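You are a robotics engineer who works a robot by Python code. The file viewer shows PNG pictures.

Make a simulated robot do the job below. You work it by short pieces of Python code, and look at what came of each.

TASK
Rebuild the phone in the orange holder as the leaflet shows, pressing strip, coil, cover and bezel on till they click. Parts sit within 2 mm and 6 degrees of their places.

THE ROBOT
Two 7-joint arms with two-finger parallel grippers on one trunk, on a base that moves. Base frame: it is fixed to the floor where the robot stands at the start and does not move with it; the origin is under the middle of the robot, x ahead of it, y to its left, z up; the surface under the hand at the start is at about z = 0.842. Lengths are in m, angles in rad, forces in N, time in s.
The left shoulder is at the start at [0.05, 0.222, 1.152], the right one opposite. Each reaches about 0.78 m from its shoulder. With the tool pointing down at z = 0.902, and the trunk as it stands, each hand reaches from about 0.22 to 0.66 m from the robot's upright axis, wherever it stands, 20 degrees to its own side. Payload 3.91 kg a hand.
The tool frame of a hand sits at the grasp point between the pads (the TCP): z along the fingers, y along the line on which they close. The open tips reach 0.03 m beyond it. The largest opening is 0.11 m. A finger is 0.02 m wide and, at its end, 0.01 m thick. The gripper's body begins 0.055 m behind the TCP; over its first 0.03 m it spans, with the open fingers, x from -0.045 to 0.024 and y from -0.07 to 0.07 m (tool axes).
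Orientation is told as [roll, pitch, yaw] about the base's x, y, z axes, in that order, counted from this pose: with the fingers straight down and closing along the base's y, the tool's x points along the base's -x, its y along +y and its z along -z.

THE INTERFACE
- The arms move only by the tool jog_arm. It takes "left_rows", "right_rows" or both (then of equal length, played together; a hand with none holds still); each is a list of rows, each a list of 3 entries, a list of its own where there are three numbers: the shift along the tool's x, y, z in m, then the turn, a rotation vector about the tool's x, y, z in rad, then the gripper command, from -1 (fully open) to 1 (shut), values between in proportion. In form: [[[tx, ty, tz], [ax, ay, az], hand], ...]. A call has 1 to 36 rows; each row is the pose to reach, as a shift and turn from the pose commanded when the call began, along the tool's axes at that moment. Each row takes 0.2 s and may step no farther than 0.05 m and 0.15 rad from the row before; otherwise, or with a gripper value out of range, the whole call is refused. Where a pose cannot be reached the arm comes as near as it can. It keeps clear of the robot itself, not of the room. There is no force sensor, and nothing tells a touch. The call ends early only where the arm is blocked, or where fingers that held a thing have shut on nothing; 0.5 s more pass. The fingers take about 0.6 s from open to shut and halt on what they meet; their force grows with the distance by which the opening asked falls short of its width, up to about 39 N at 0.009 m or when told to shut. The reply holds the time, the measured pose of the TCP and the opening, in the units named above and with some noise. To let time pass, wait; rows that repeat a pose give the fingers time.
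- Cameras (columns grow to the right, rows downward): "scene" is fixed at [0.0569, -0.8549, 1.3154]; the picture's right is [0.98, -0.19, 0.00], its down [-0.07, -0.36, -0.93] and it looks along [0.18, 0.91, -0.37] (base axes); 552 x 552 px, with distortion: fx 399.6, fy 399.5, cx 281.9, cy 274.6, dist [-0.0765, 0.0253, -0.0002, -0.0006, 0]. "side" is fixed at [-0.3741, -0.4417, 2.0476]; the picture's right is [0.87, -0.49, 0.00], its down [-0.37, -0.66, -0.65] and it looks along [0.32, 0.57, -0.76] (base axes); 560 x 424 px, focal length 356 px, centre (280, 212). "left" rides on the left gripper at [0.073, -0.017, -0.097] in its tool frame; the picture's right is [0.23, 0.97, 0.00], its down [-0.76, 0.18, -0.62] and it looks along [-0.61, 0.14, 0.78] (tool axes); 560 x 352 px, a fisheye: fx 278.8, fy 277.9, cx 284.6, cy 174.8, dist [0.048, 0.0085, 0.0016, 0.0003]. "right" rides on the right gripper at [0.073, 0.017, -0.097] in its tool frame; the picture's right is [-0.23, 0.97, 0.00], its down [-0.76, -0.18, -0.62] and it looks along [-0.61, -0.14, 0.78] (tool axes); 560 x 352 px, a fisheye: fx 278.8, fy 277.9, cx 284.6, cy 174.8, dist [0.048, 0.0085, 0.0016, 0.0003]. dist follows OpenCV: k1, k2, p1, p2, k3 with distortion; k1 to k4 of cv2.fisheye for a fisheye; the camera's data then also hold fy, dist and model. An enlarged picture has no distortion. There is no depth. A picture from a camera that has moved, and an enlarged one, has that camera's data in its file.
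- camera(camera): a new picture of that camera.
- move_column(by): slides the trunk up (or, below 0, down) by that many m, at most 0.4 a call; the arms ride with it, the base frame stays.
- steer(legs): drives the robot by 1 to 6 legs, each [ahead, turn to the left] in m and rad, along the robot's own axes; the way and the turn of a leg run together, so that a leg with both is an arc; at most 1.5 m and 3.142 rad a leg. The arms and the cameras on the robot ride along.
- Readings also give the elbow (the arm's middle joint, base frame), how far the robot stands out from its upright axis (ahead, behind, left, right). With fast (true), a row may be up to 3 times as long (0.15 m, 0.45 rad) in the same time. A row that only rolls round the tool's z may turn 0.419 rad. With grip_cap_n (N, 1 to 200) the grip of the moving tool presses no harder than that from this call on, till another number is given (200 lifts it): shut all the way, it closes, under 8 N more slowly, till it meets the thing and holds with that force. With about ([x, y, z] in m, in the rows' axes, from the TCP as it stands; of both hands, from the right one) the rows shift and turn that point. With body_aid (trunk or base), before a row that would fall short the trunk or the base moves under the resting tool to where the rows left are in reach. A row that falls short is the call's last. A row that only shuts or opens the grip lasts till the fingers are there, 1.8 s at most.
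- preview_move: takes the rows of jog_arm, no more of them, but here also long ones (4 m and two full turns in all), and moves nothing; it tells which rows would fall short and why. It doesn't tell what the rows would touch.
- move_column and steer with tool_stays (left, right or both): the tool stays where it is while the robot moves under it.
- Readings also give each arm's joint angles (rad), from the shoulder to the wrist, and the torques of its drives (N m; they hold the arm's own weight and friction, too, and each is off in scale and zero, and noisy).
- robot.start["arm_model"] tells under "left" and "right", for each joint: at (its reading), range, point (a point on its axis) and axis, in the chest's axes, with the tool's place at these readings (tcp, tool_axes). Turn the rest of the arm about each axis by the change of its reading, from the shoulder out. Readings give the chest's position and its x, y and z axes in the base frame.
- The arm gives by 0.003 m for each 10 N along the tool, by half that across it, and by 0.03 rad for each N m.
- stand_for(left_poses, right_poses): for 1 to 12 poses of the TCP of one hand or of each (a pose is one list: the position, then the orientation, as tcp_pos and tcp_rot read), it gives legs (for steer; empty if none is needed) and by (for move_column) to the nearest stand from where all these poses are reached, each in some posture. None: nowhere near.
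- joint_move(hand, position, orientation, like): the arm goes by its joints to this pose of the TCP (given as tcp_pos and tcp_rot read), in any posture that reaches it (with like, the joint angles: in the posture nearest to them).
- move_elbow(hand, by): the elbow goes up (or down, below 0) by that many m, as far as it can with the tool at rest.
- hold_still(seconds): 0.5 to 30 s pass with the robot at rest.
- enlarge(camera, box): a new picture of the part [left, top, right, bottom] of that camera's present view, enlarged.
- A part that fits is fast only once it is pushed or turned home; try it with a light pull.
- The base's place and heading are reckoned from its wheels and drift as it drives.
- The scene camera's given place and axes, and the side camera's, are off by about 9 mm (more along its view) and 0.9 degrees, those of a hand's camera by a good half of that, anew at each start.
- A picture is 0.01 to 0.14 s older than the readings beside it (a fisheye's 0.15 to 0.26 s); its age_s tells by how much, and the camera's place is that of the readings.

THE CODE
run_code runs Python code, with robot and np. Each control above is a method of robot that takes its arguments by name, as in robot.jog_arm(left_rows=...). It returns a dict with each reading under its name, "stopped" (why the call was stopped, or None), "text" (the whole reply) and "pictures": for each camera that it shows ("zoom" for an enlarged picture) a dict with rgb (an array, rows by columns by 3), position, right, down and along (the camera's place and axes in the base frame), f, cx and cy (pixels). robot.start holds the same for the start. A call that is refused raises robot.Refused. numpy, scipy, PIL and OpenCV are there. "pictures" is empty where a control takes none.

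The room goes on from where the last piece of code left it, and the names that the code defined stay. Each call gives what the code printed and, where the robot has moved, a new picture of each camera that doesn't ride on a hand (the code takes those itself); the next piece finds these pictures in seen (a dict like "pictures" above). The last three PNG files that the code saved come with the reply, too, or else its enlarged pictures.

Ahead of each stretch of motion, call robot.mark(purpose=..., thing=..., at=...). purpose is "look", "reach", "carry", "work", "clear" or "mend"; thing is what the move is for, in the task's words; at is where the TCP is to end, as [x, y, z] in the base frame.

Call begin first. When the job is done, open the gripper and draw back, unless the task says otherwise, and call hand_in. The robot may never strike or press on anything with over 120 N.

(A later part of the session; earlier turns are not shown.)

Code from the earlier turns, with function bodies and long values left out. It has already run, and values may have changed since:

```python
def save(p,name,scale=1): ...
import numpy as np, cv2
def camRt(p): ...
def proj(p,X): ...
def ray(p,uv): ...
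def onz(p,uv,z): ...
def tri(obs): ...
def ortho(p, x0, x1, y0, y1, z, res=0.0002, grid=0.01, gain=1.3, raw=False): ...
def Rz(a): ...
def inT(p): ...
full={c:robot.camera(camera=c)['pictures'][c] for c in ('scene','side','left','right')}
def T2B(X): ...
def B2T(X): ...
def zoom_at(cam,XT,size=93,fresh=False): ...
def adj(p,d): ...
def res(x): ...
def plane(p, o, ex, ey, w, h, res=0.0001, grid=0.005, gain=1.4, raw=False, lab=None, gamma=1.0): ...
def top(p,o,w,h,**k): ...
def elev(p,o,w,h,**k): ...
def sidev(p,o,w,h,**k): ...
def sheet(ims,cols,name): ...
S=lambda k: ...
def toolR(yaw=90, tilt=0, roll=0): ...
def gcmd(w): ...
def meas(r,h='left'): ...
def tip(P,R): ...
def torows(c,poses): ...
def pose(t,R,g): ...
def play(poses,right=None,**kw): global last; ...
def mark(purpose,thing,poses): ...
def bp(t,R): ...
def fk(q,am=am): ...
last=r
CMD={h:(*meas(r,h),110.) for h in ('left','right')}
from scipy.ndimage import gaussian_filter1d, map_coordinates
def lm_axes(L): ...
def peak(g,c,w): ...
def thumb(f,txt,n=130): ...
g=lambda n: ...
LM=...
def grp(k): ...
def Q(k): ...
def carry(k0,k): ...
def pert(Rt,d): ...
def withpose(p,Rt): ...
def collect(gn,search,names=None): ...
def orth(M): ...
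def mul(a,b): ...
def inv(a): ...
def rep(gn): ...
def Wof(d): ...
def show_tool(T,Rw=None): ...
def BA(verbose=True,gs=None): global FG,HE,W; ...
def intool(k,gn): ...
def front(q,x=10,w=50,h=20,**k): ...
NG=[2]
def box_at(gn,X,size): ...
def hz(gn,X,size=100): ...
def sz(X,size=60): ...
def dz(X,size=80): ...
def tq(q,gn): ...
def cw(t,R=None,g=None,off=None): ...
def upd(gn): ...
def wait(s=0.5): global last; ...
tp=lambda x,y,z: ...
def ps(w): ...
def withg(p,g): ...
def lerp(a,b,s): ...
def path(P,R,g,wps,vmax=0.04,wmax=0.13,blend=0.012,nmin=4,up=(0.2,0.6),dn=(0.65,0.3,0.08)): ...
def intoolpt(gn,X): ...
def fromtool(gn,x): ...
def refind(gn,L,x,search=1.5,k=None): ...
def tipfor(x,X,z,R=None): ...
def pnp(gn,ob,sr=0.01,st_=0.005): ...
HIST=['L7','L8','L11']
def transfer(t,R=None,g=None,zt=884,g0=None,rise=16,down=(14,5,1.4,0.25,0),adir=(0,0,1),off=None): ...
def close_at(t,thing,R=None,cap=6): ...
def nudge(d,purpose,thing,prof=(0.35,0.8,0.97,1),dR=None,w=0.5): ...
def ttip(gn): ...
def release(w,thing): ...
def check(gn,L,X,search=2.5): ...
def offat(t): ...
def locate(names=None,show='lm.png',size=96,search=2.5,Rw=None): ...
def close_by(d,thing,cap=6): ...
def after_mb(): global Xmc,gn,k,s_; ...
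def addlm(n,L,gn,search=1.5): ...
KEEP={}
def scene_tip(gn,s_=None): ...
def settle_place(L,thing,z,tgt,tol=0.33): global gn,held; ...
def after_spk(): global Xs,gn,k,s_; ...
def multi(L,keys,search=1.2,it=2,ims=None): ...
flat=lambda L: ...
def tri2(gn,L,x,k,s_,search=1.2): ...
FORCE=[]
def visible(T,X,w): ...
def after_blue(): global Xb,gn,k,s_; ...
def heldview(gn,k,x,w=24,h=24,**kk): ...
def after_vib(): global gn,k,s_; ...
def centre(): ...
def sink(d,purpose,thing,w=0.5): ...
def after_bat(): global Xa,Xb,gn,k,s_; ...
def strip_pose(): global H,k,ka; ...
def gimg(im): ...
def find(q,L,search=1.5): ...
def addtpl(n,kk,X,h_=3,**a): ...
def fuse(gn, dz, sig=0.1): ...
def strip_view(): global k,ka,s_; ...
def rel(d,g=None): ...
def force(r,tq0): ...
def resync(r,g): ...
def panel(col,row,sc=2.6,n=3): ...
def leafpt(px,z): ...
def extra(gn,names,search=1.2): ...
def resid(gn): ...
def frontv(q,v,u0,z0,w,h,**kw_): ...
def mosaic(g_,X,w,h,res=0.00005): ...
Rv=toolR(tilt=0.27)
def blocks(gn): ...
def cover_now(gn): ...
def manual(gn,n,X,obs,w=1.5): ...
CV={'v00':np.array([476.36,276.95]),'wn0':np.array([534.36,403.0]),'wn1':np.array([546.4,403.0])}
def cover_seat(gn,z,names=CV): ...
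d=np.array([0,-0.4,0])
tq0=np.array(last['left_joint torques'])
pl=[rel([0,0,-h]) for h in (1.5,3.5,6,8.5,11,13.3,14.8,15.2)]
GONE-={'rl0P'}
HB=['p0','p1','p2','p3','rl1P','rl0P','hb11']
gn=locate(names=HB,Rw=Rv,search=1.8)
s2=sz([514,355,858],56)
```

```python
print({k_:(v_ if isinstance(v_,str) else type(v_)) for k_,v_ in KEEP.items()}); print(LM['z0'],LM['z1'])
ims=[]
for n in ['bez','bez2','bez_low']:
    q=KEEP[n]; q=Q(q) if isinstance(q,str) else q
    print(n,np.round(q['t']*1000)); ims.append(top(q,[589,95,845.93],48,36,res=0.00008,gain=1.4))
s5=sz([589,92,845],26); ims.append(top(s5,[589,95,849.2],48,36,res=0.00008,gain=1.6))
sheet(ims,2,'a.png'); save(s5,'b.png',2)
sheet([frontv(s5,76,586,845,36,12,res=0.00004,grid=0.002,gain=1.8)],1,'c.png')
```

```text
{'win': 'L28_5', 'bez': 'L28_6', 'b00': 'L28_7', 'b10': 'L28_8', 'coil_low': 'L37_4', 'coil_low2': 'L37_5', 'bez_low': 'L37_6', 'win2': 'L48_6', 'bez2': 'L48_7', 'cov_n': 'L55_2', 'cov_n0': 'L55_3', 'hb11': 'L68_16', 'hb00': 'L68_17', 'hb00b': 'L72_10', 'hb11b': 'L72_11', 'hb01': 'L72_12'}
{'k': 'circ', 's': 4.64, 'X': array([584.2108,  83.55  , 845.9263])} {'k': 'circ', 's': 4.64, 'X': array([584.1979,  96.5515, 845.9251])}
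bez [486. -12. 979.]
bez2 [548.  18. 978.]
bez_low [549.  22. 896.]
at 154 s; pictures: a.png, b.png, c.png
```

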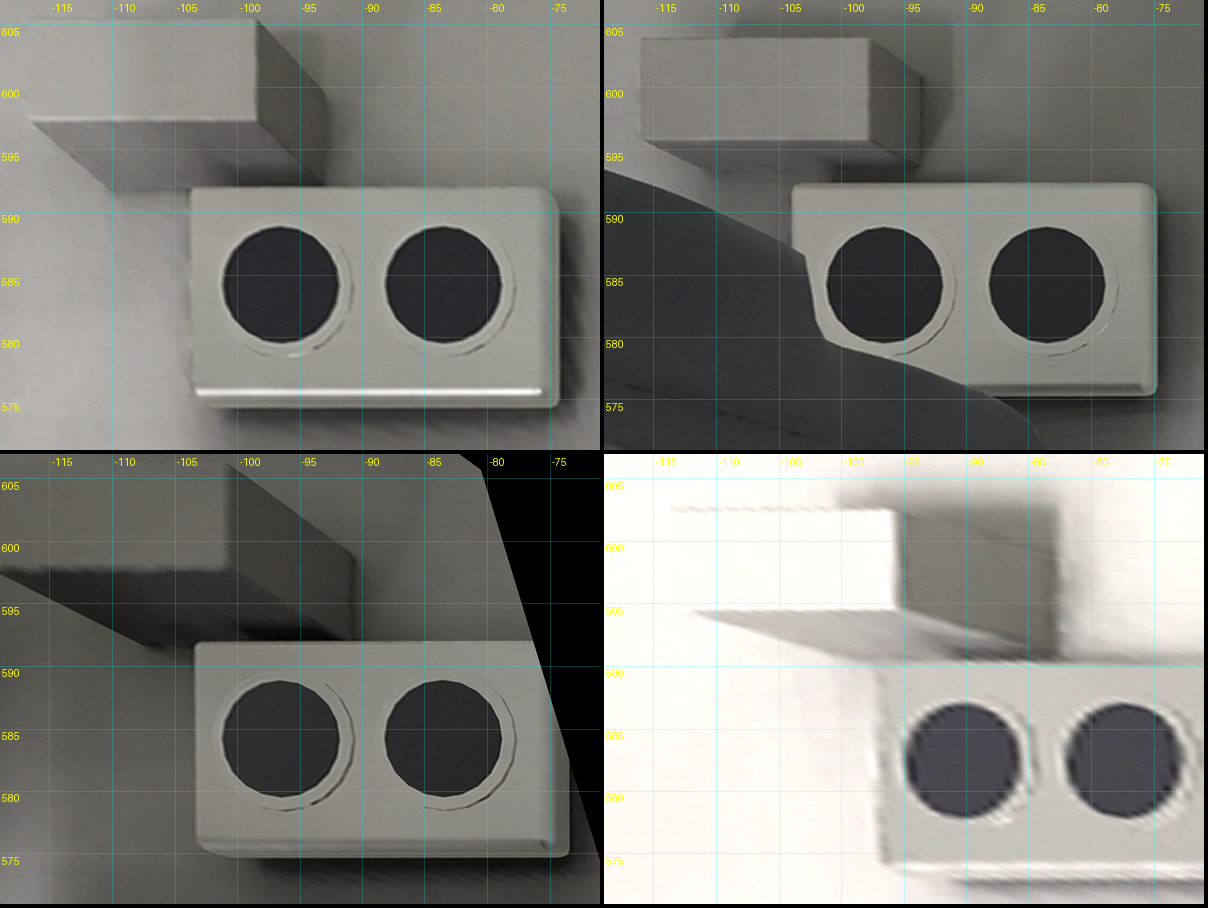

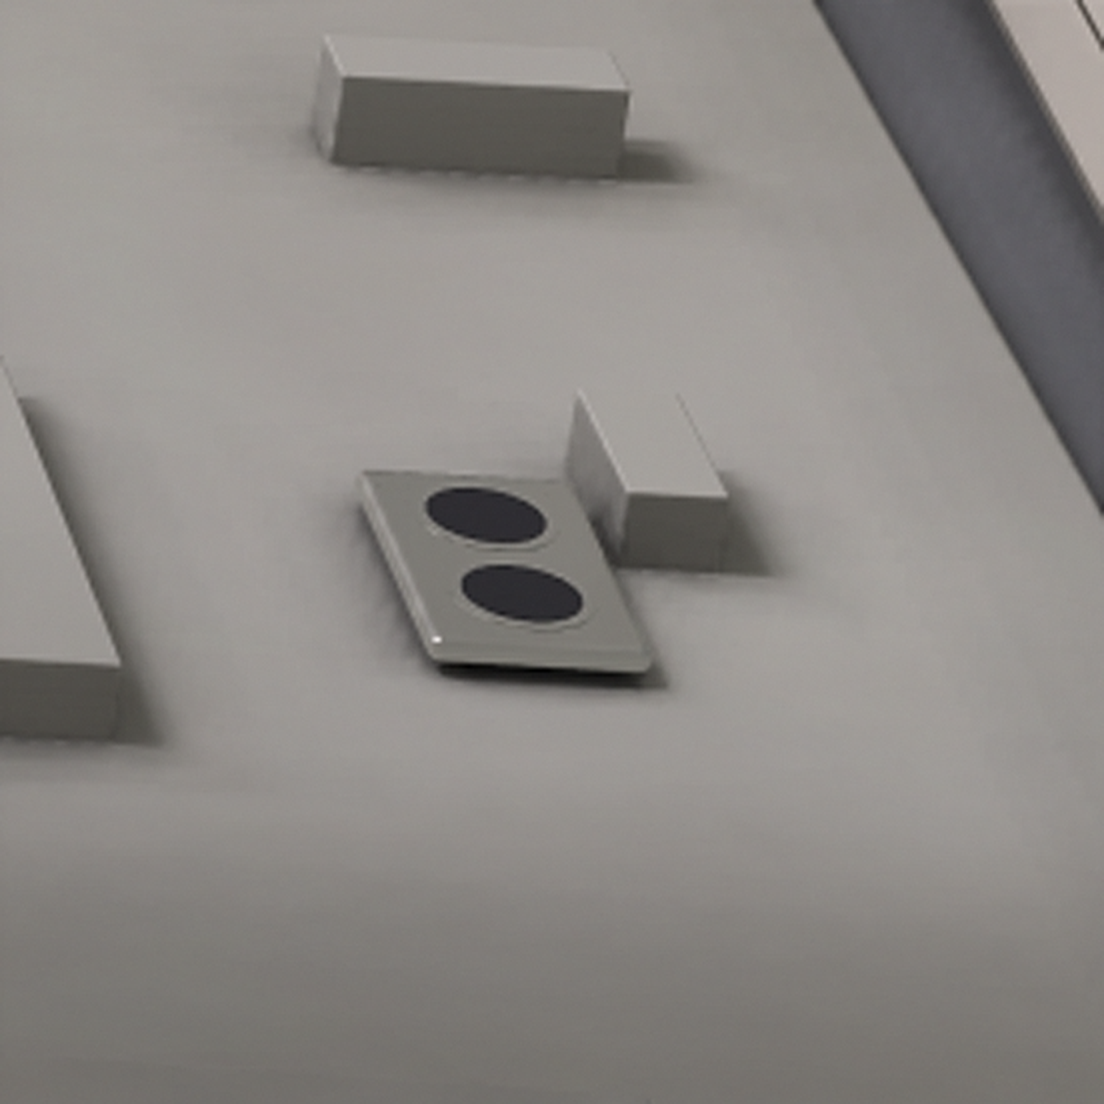

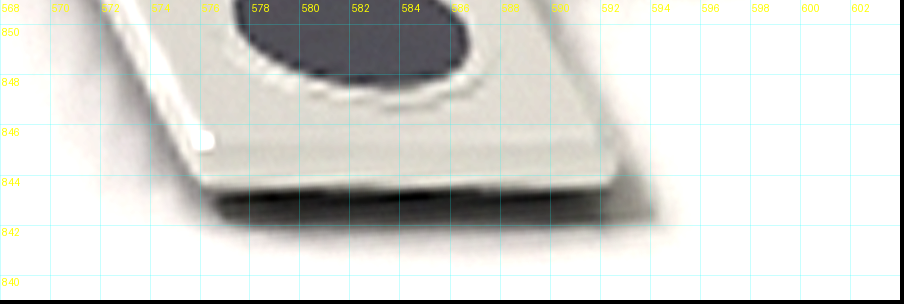

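```python
FORCE[:]=[]
pl=transfer([584.2,83.6,852.5],g=24,zt=880,rise=28,down=(8,3,1,0.2,0))
print([tuple(np.round(tip(*p[:2])).astype(int).tolist()) for p in pl])
print(len(pl),robot.preview_move(left_rows=torows(CMD['left'],pl))['text'][:300])
mark('reach','bezel',pl); play(pl); wait(0.5)
FORCE[:]=['z0','z1']
gn=locate(names=['z0','z1','matFL','matFR']); s_=scene_tip(gn); resid(gn)
save(full['left'],'a.png',2); save(s_,'c.png',2)
cover_seat(gn,857.05,names=[])
```

```text
[(510, 354, 852), (510, 354, 865), (513, 342, 880), (522, 307, 884), (531, 273, 884), (540, 238, 884), (549, 203, 884), (558, 168, 884), (567, 134, 884), (574, 106, 881), (578, 89, 873), (580, 83, 864), (580, 83, 859), (580, 83, 857), (580, 83, 856), (580, 83, 856)]
16 every row is in reach
t 157.1 stopped None cmd tip [579.68  83.34 855.89] meas-cmd [ 0.03 -0.53 -0.59] rot(deg) [ 0.03 -0.16  0.05] w 0.024
t 157.6 meas-cmd [ 2.31 -0.73 -1.09] w 0.024
L83 ['z0', 'z1'] rms mm 0.007 sd [0.12 0.42 0.71]
tip [585.09  83.52 851.94] rot deg [ 0.29 -0.28 -0.02]
true-cmd [ 5.41  0.18 -3.95] [ 0.09 -0.33  0.05]
scene says tip higher by [(0.23, 3.0), (0.14, 3.9)]
  z0 [-0.01  0.  ]  z1 [ 0.01 -0.  ]
top edge z near [np.float64(857.02), np.float64(857.02), np.float64(857.12), np.float64(857.12)] far [np.float64(857.12), np.float64(857.18), np.float64(857.08), np.float64(857.18)]
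at 158 s; pictures: scene, side, a.png, c.png, b.png
```

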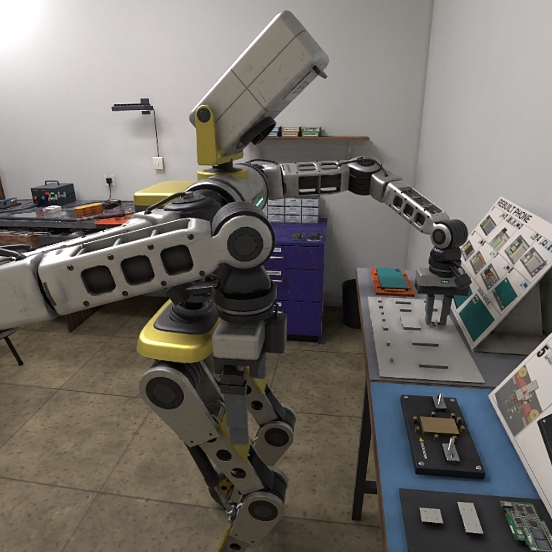

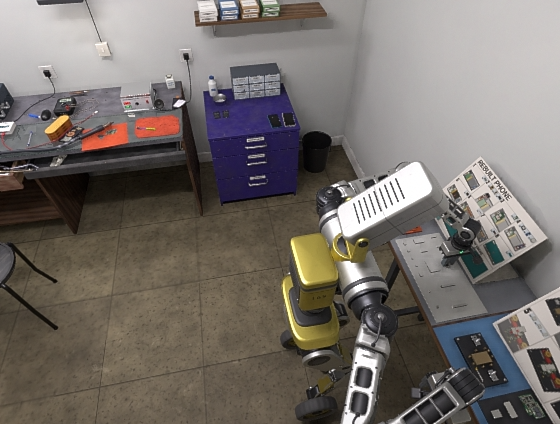

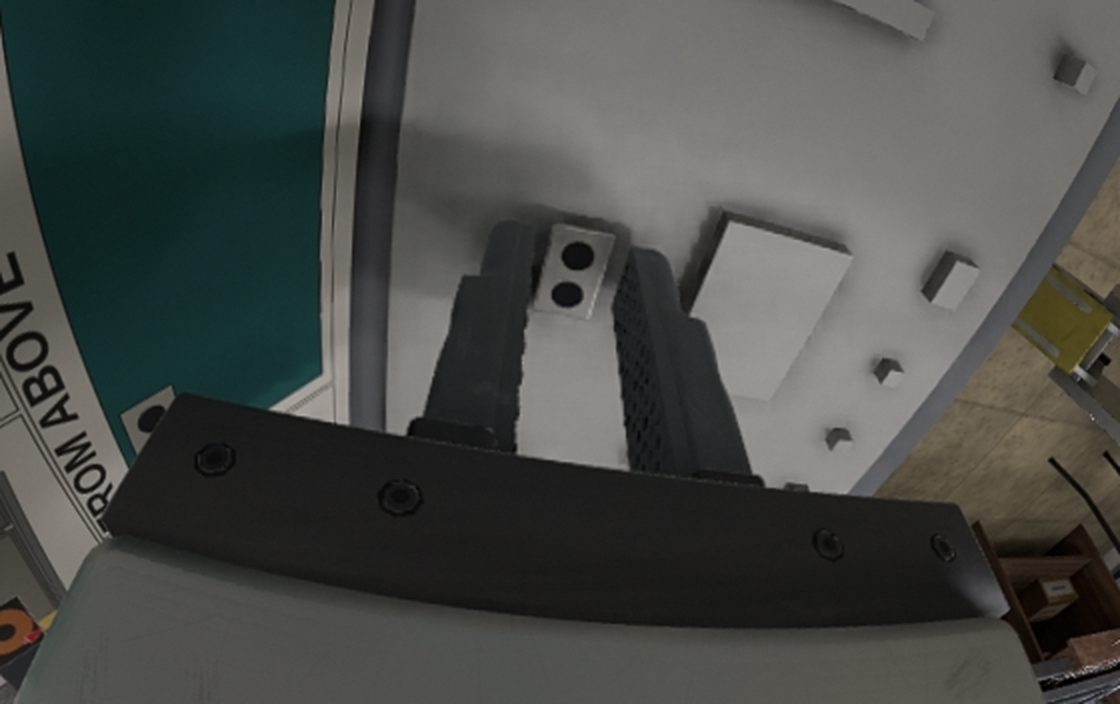

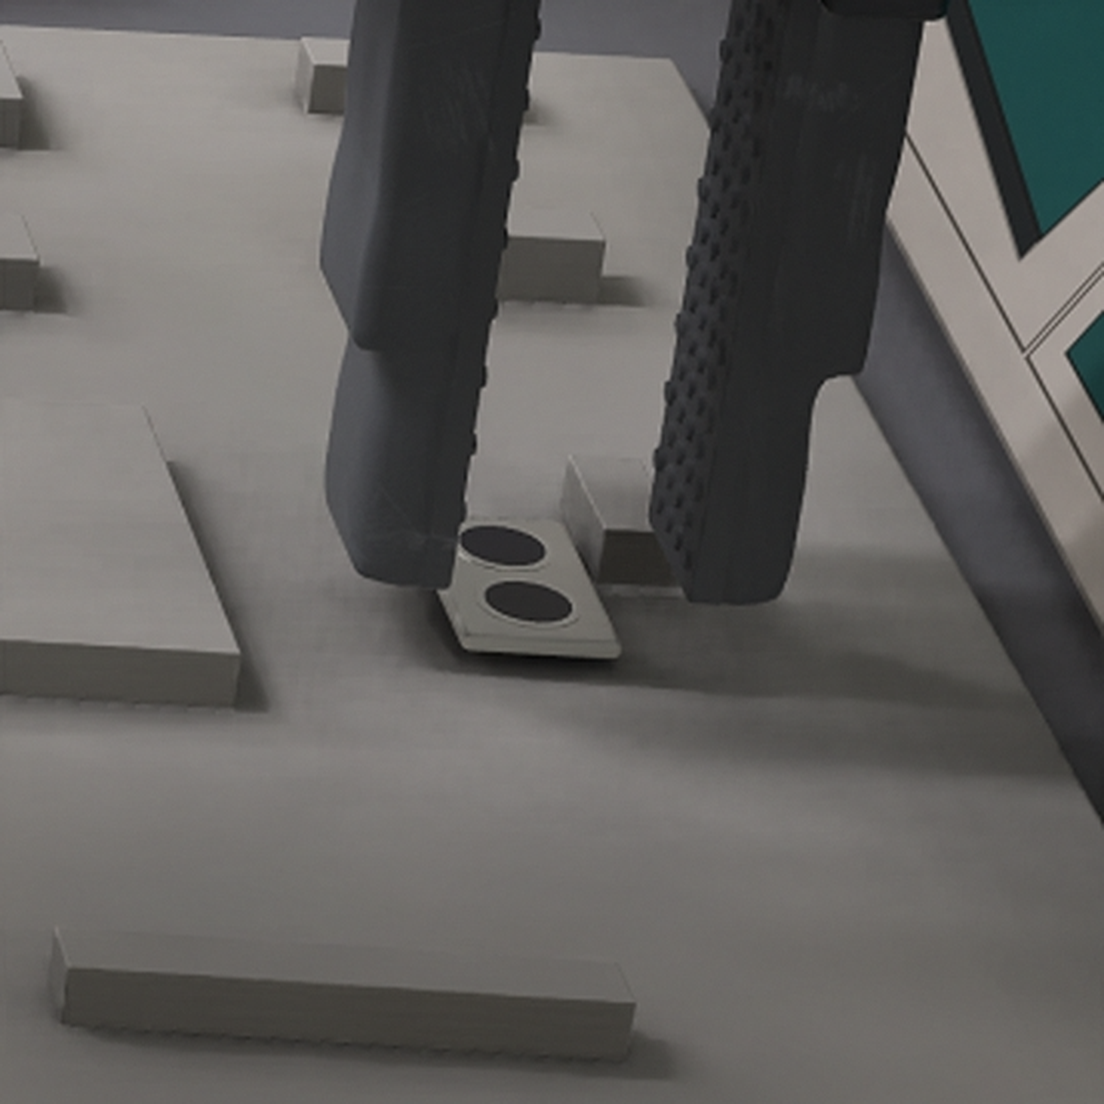

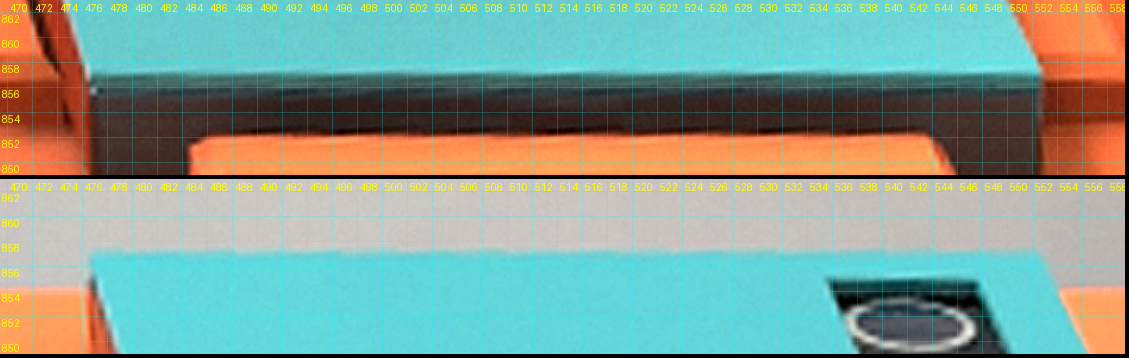

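```python
fuse(gn,0.18); HIST.append(gn)
sink(np.array([584.2,83.8,843.6])-ttip(gn),'reach','bezel')
gn=locate(names=['z0','z1']); s_=scene_tip(gn); resid(gn); save(s_,'c.png',2)
q=tq(s_,gn); sheet([front(q,10,56,14,res=0.00005,grid=0.002,gain=2.5)],1,'a.png')
```

```text
tip [585.13  83.37 852.2 ] rot deg [ 0.29 -0.28 -0.02]
t 158.9 stopped None cmd tip [578.76  83.77 847.29] meas-cmd [1.3  0.39 0.41] rot(deg) [ 0.03 -0.28  0.05] w 0.024
t 159.4 meas-cmd [1.27 0.3  0.41] w 0.024
L84 ['z0', 'z1'] rms mm 0.008 sd [0.11 0.42 0.68]
tip [583.96  84.11 843.52] rot deg [ 0.24 -0.15 -0.04]
true-cmd [ 5.21  0.34 -3.77] [ 0.04 -0.2   0.03]
scene says tip higher by [(-0.08, 5.4), (-0.01, 3.0)]
  z0 [-0.01 -0.  ]  z1 [0.01 0.  ]
at 159 s; pictures: scene, side, lm.png, c.png, a.png
```

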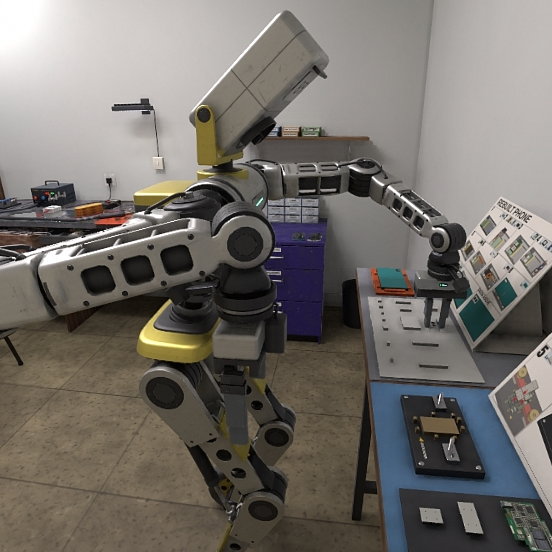

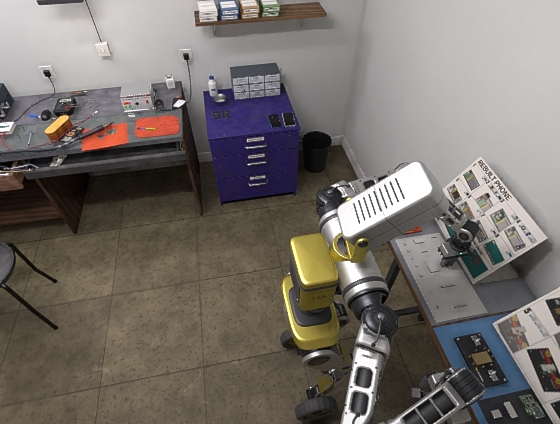

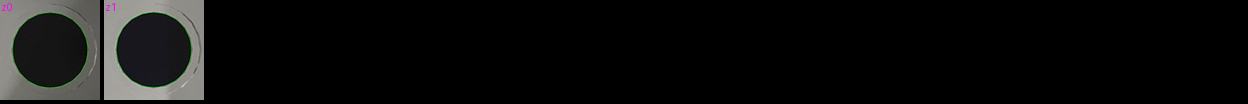

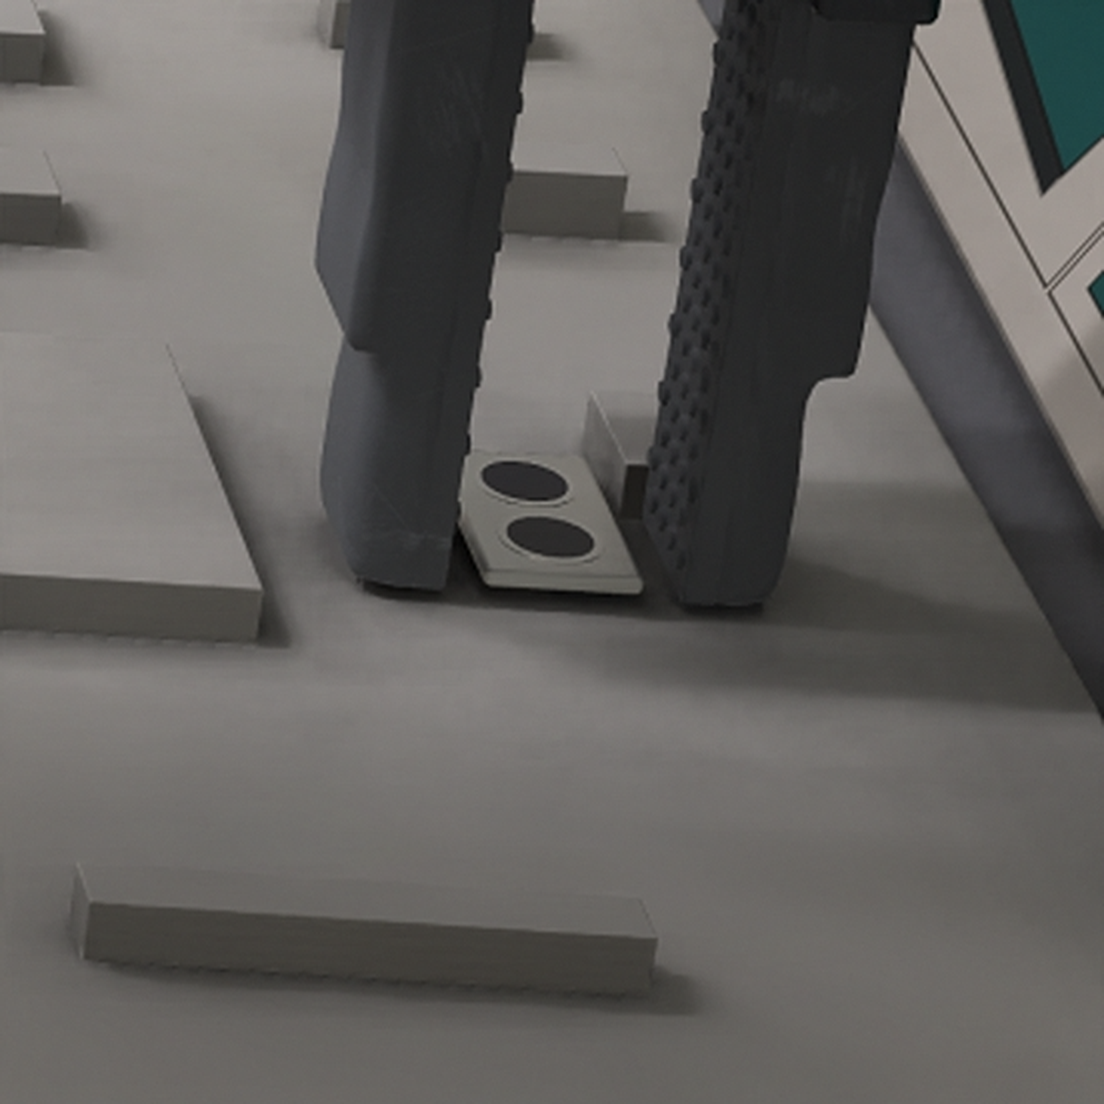

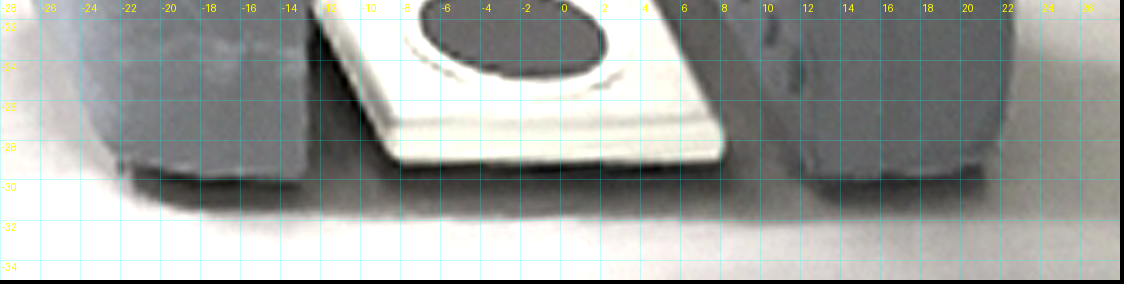

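```python
HIST.append(gn)
close_by([0,0,0],'bezel',cap=8)
HZ={}
for n in ['z0','z1']:
    HZ[n],k,f=refind(gn,LM[n],intoolpt(gn,LM[n]['X']),1.5); print(n,HZ[n])
s2=sz([584,90,846],30); save(s2,'b.png',1.5)
for n in ['z0','z1']: print(tri2(gn,LM[n],HZ[n],k,s2)[0])
```

```text
t 160.4 stopped None cmd tip [578.76  83.77 847.29] meas-cmd [1.18 0.27 0.41] rot(deg) [ 0.03 -0.16  0.05] w 0.0164
held [583.92  83.67 845.93] moved [-0.29  0.12  0.  ] [4.63] True
z0 [ 0.4285  0.0397 27.5928]
held [583.97  96.65 845.93] moved [-0.23  0.09  0.  ] [4.63] True
z1 [-12.5479  -0.0014  27.6482]
tri [583.97  83.58 846.04] d [ 0.05 -0.09  0.11] True True
[ 0.5192 -0.0125 27.4795]
tri [583.98  96.57 846.04] d [ 0.   -0.06  0.11] True False
[-12.4726  -0.0183  27.5359]
at 160 s; pictures: scene, side, b.png
```

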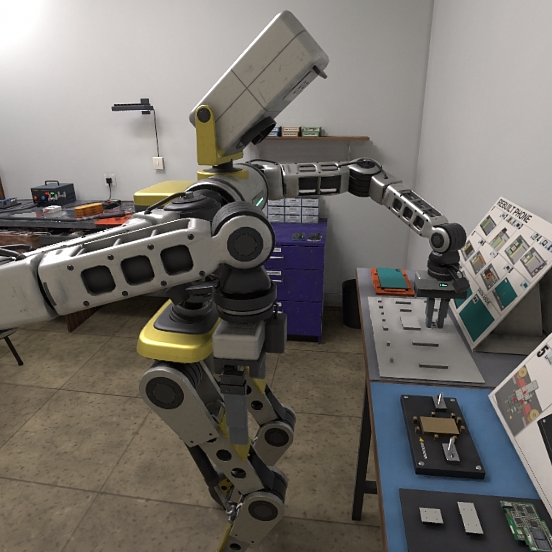

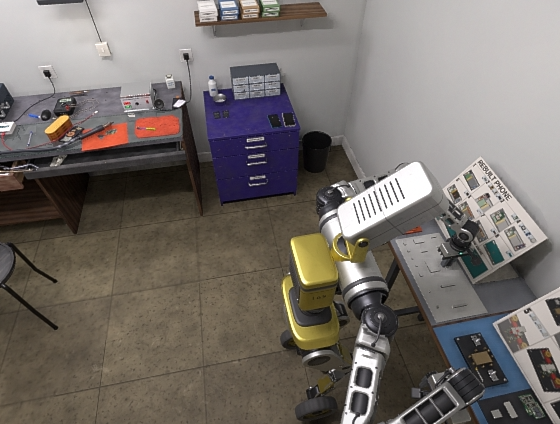

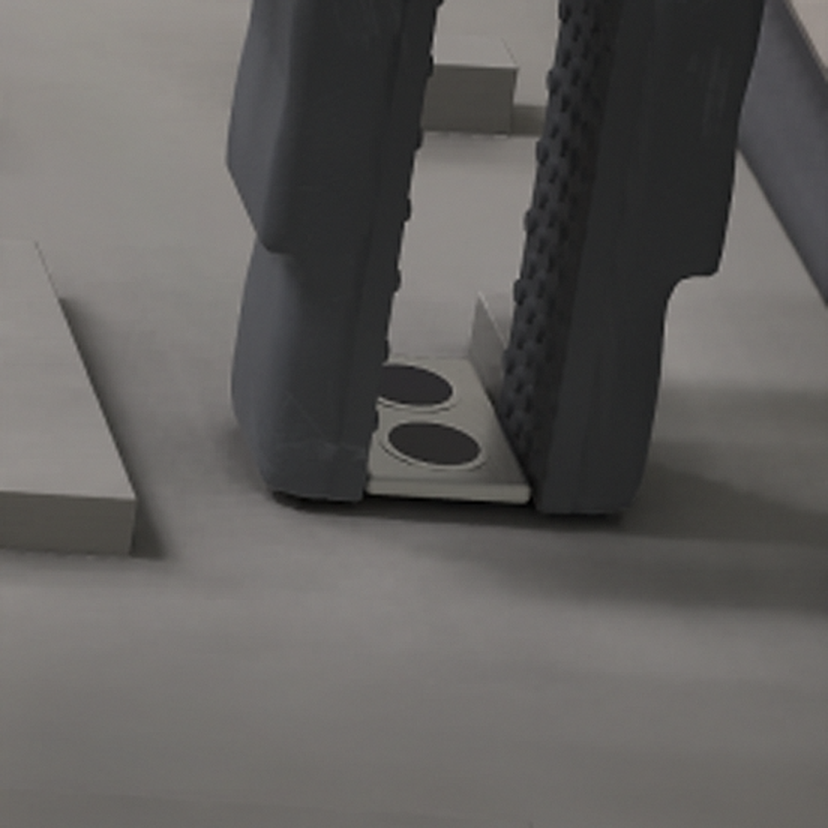

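```python
GONE|={'z0','z1','rl0P','rl1P'}
held=np.array([-6.02,0.0,27.55]); tgt=np.array([540.45,414.95]); Rv=toolR(tilt=0.3)
t_=tipfor(held,tgt,864,Rv); print(t_)
pl=transfer(t_,Rv,zt=878,rise=20,down=(8,3,1,0.2,0))
print([tuple(np.round(tip(*p[:2]),1).tolist()) for p in pl[:4]])
print(len(pl),robot.preview_move(left_rows=torows(CMD['left'],pl))['text'][:300])
mark('carry','bezel',pl); play(pl); wait(0.5)
teal=dict(k='cor',ch=(1.5,-0.75,-0.75))
LM['c01P']=dict(teal,s=(1,-1),sg=-1,X=np.array([476.45,432.98,857.1])); LM['c11P']=dict(teal,s=(-1,-1),sg=-1,X=np.array([552.48,432.98,857.1]))
LM['w0P']=dict(teal,s=(1,1),sg=1,X=np.array([534.43,402.93,857.1])); LM['w1P']=dict(teal,s=(-1,1),sg=1,X=np.array([546.47,402.93,857.1]))
FORCE[:]=['w0P','w1P']
try:
    gn=locate(names=['c01P','c11P','w0P','w1P','hb11','hb01','p3'],Rw=Rv); resid(gn)
except Exception as e: print(e); gn='L%d'%NG[0]
save(full['left'],'a.png',2); s2=sz([540,410,860],36); save(s2,'b.png',2); scene_tip(gn,s2);
```

```text
[np.float64(540.45), np.float64(408.9429106320575), 864]
[(578.8, 83.8, 850.9), (578.7, 84.5, 863.1), (576.2, 103.1, 876.7), (571.7, 137.8, 881.8)]
17 every row is in reach
t 163.9 stopped None cmd tip [536.39 407.98 867.68] meas-cmd [-0.41  0.87  0.33] rot(deg) [-0.27 -0.28  0.05] w 0.0164
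t 164.4 meas-cmd [-0.5   0.96  0.33] w 0.0164
L85 ['c01P', 'w1P'] rms mm 0.004 sd [0.06 0.11 0.18]
tip [539.23 407.66 863.06] rot deg [-0.09 -0.18 -1.58]
true-cmd [ 2.84 -0.32 -4.61] [-0.29 -0.23 -1.51]
  c01P [ 0.   -0.01]  w1P [0.   0.01]
scene says tip higher by [(0.81, 1.9), (0.93, 6.7)]
at 164 s; pictures: scene, side, lm.png, a.png, b.png
```

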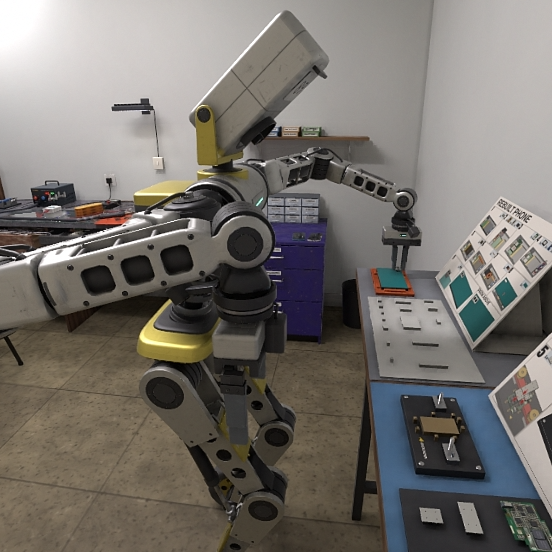

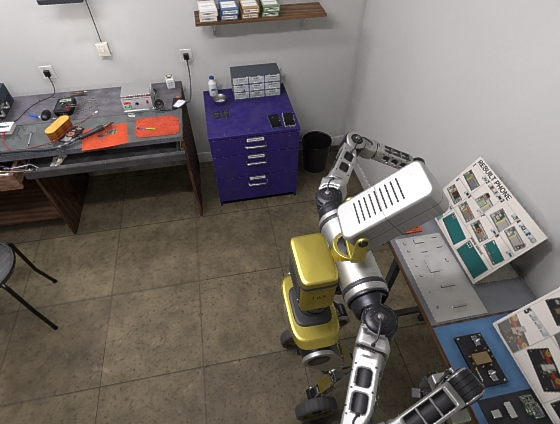

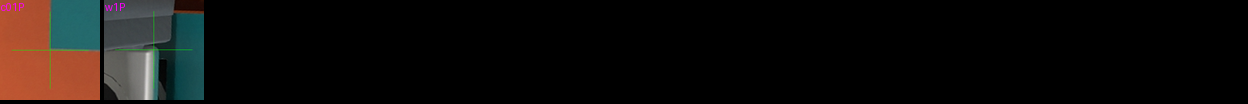

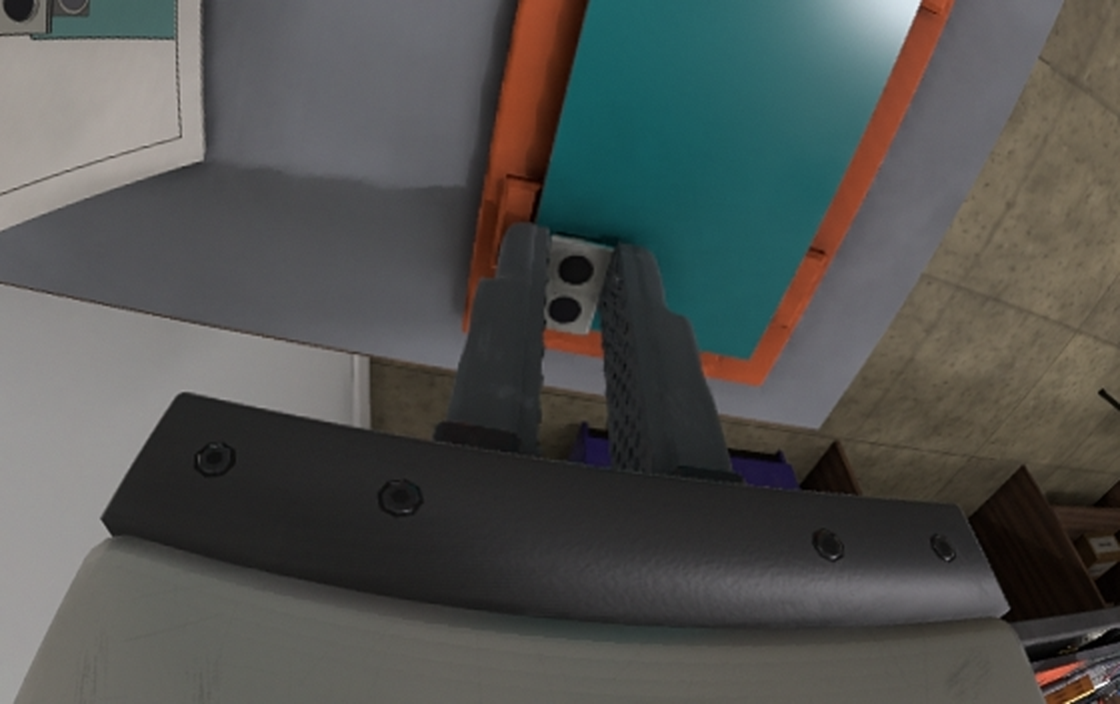

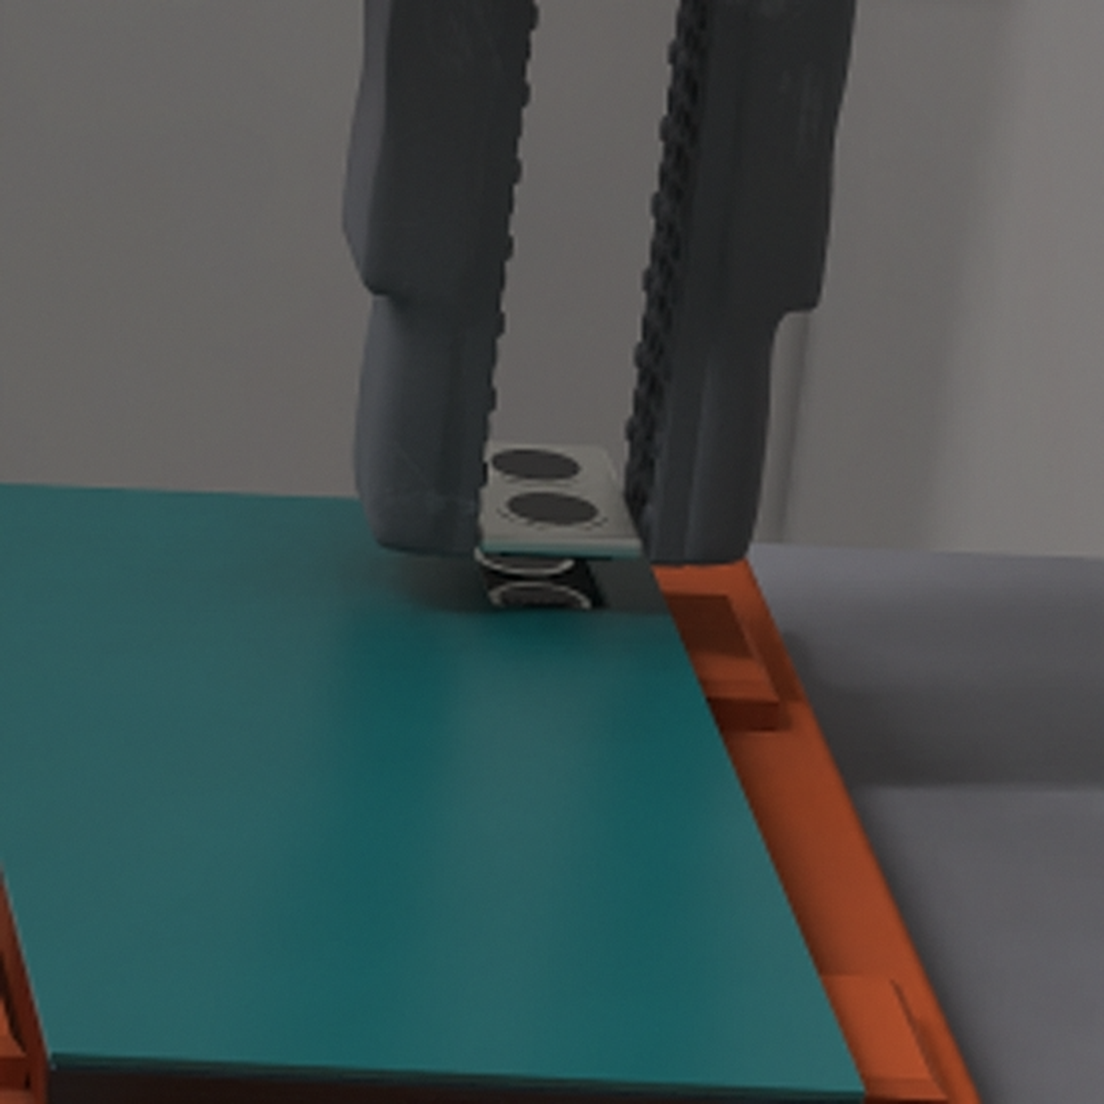

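```python
HB=['c01P','hb11','hb01','p3','p0']; FORCE[:]=HB
gn=locate(names=HB,Rw=Rv,search=2); resid(gn); scene_tip(gn,s2)
def views(gn):
    ims=[]
    for X in ([540.4,402,857.1],[558,396,853],[471,396,853],[552,380,857.1],[476.5,380,857.1],[530,432,857.1]):
        kk=hz(gn,X,80); ims.append(top(Q(kk),X,20,22,res=0.00005,grid=0.002,gain=2.2))
    sheet(ims,3,'a.png')
views(gn)
for n in HZ:
    HZ[n],k,f=refind(gn,LM[n],HZ[n],1.0); print(tri2(gn,LM[n],HZ[n],k,s2)[0])
```

```text
L86 ['c01P'] rms mm 0.001 sd [0.72 0.84 1.16]
tip [539.97 409.22 863.29] rot deg [-0.09 -0.19  0.05]
true-cmd [ 3.58  1.24 -4.39] [-0.29 -0.24  0.12]
  c01P [ 0. -0.]
scene says tip higher by [(0.21, 1.8), (0.07, 6.9)]
held [539.92 408.79 865.69] moved [0.   0.01 0.  ] [4.63] True
tri [540.   408.51 866.18] d [ 0.28 -0.38  0.49] True True
[ 0.7009 -0.0372 27.1013]
held [539.95 421.77 865.68] moved [0.   0.01 0.  ] [4.63] True
tri [540.03 421.42 866.2 ] d [ 0.25 -0.44  0.51] True True
[-12.2114  -0.081   27.1348]
at 164 s; pictures: lm.png, a.png
```

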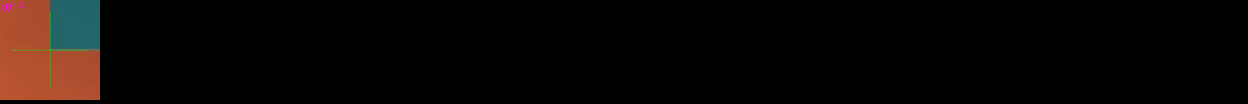

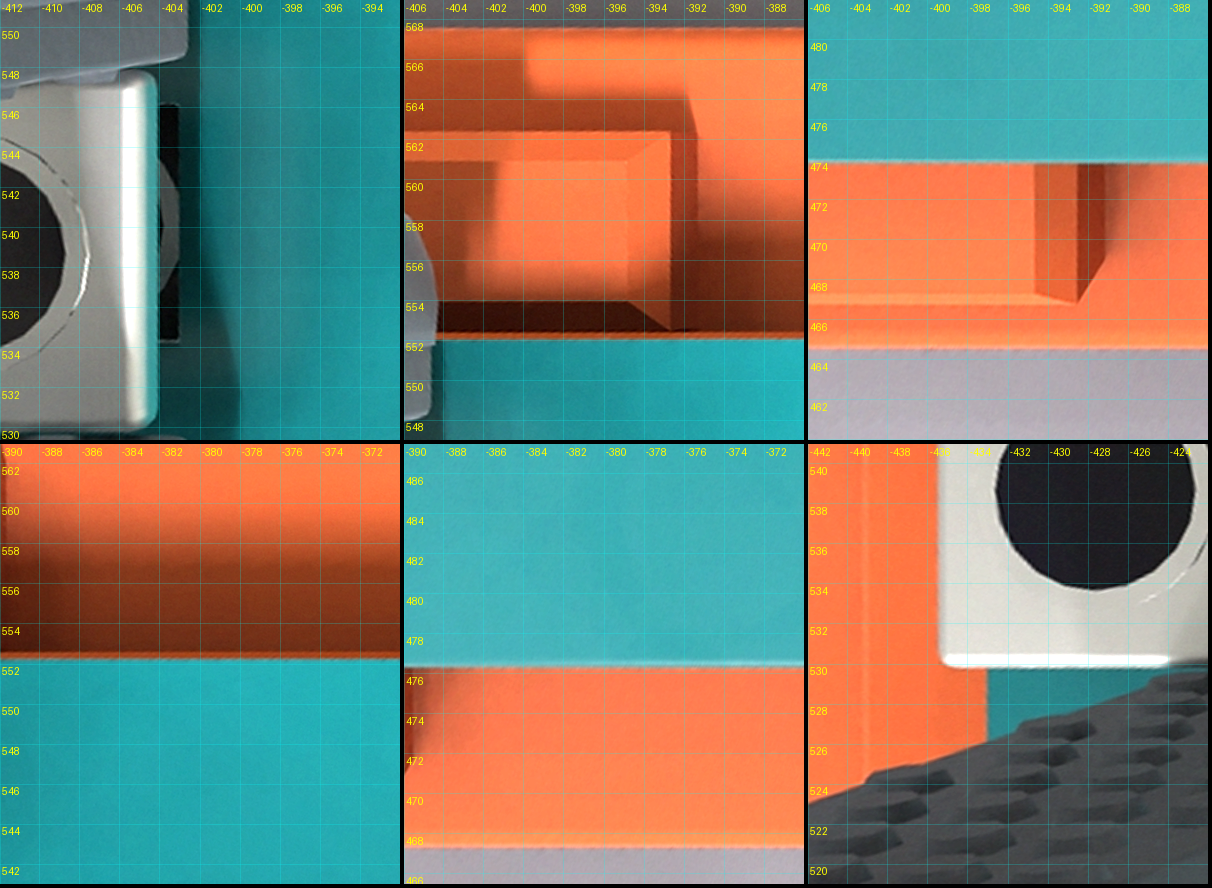

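```python
man=[('q0',[561.4,394.6,853],[560.95,394.8]),('q1',[554.4,394.6,853],[553.95,394.8]),('q2',[467.5,394.6,853],[467.62,394.68])]
LM['c01P']['w']=3
kks=[manual(gn,*m) for m in man]; fuse(gn,0.3,sig=0.2); resid(gn); scene_tip(gn,s2)
addtpl('q0',kks[0],[558,394.2,853],4.5,w=1.5); addtpl('q2',kks[2],[469.5,394,853],3,w=1.5); GONE-={'q0','q2'}
f=find(Q(hz(gn,LM['c01P']['X'],96)),LM['c01P'],1); LM['c01P']['X']=LM['c01P']['X']+f['d']; LM['c01P']['w']=1; print(LM['c01P']['X'])
views(gn)
for n in HZ:
    HZ[n],k,f=refind(gn,LM[n],HZ[n],1.0); print(tri2(gn,LM[n],HZ[n],k,s2)[0])
print(fromtool(gn,held))
```

```text
tip [540.42 408.74 863.99] rot deg [ 0.21 -0.15  0.02]
  c01P [-0.    0.08]  q0 [-0.  0.]  q1 [-0.04  0.01]  q2 [ 0.06 -0.05]
scene says tip higher by [(-0.28, 1.7), (-0.44, 7.0)]
[476.4418 433.0697 857.1   ]
held [540.37 408.31 866.39] moved [-0. -0.  0.] [4.63] True
tri [540.33 408.49 866.09] d [ 0.    0.15 -0.3 ] True True
[ 0.2452  0.0834 27.8978]
held [540.41 421.29 866.39] moved [-0. -0.  0.] [4.63] True
tri [540.36 421.51 866.07] d [-0.03  0.21 -0.32] True True
[-12.7738   0.0446  27.967 ]
[540.4071 414.7535 866.4609]
at 164 s; pictures: a.png
```

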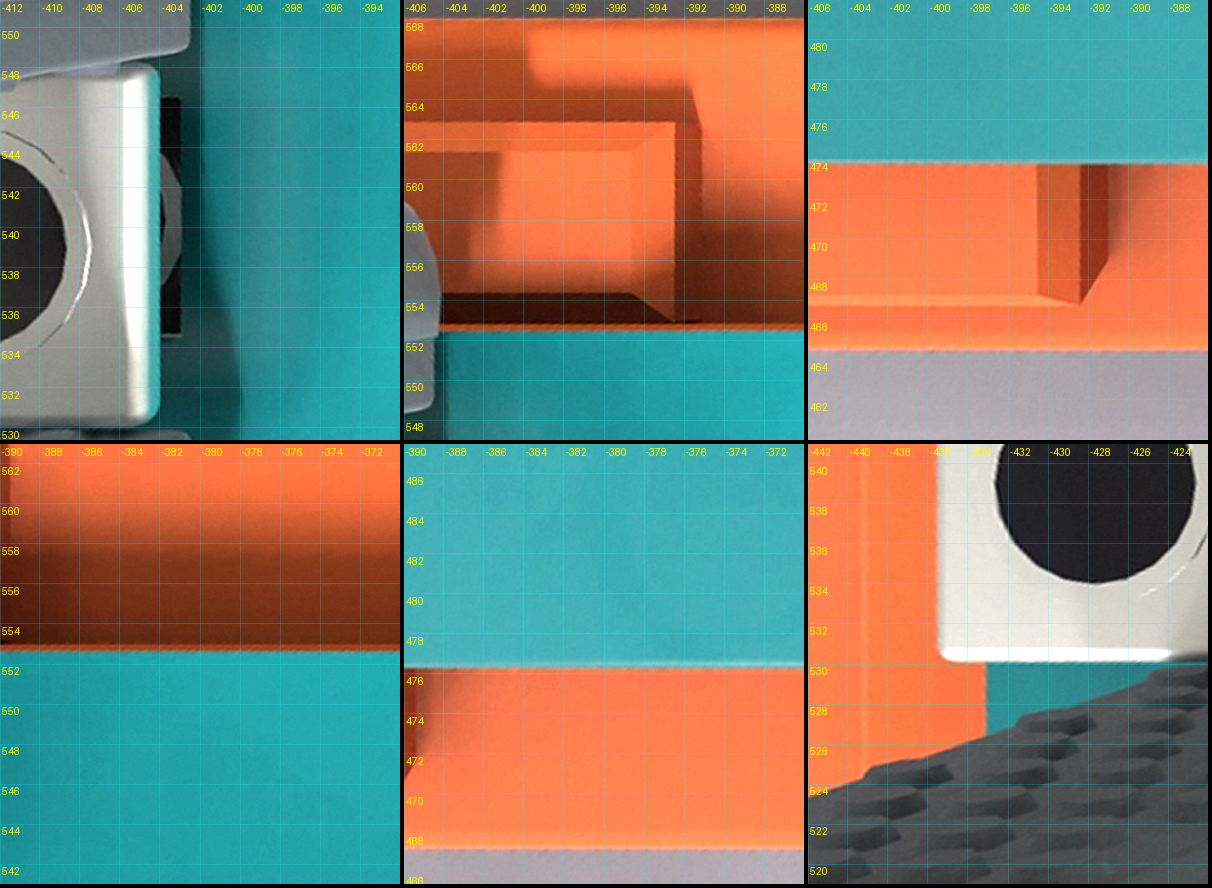

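```python
tgt=np.array([540.55,414.97])
sink([0.15,0.08,858.7-863.85],'carry','bezel')
HB=['c01P','q0','q2']; FORCE[:]=HB
gn=locate(names=HB,Rw=Rv,search=2); resid(gn); s2=sz([540,410,860],30); scene_tip(gn,s2); views(gn); save(s2,'b.png',1.5)
for n in HZ:
    HZ[n],k,f=refind(gn,LM[n],HZ[n],1.0); print(tri2(gn,LM[n],HZ[n],k,s2)[0])
print('err',fromtool(gn,(HZ['z0']+HZ['z1'])/2)[:2]-tgt)
```

```text
t 165.5 stopped None cmd tip [536.54 408.06 862.53] meas-cmd [-1.31  0.03  0.98] rot(deg) [-0.27 -0.16  0.05] w 0.0164
t 166.0 meas-cmd [-1.28 -0.06  0.98] w 0.0164
L87 ['c01P', 'q0', 'q2'] rms mm 0.03 sd [0.08 0.11 0.16]
tip [540.18 408.79 859.21] rot deg [-0.11 -0.19 -0.03]
true-cmd [ 3.65  0.73 -3.31] [-0.31 -0.24  0.04]
  c01P [-0.03  0.04]  q0 [-0.02 -0.07]  q2 [ 0.06 -0.  ]
scene says tip higher by [(-0.34, 2.4), (-0.17, 2.3)]
held [540.14 408.36 861.62] moved [ 0. -0.  0.] [4.63] True
tri [540.09 408.55 861.29] d [ 0.02  0.16 -0.32] True True
[ 0.2337  0.0851 27.9181]
held [540.19 421.34 861.61] moved [ 0. -0.  0.] [4.63] True
tri [540.14 421.57 861.26] d [-0.02  0.22 -0.34] True True
[-12.7907   0.0471  27.9923]
err [-0.387  -0.1191]
at 166 s; pictures: scene, side, lm.png, a.png, b.png
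```

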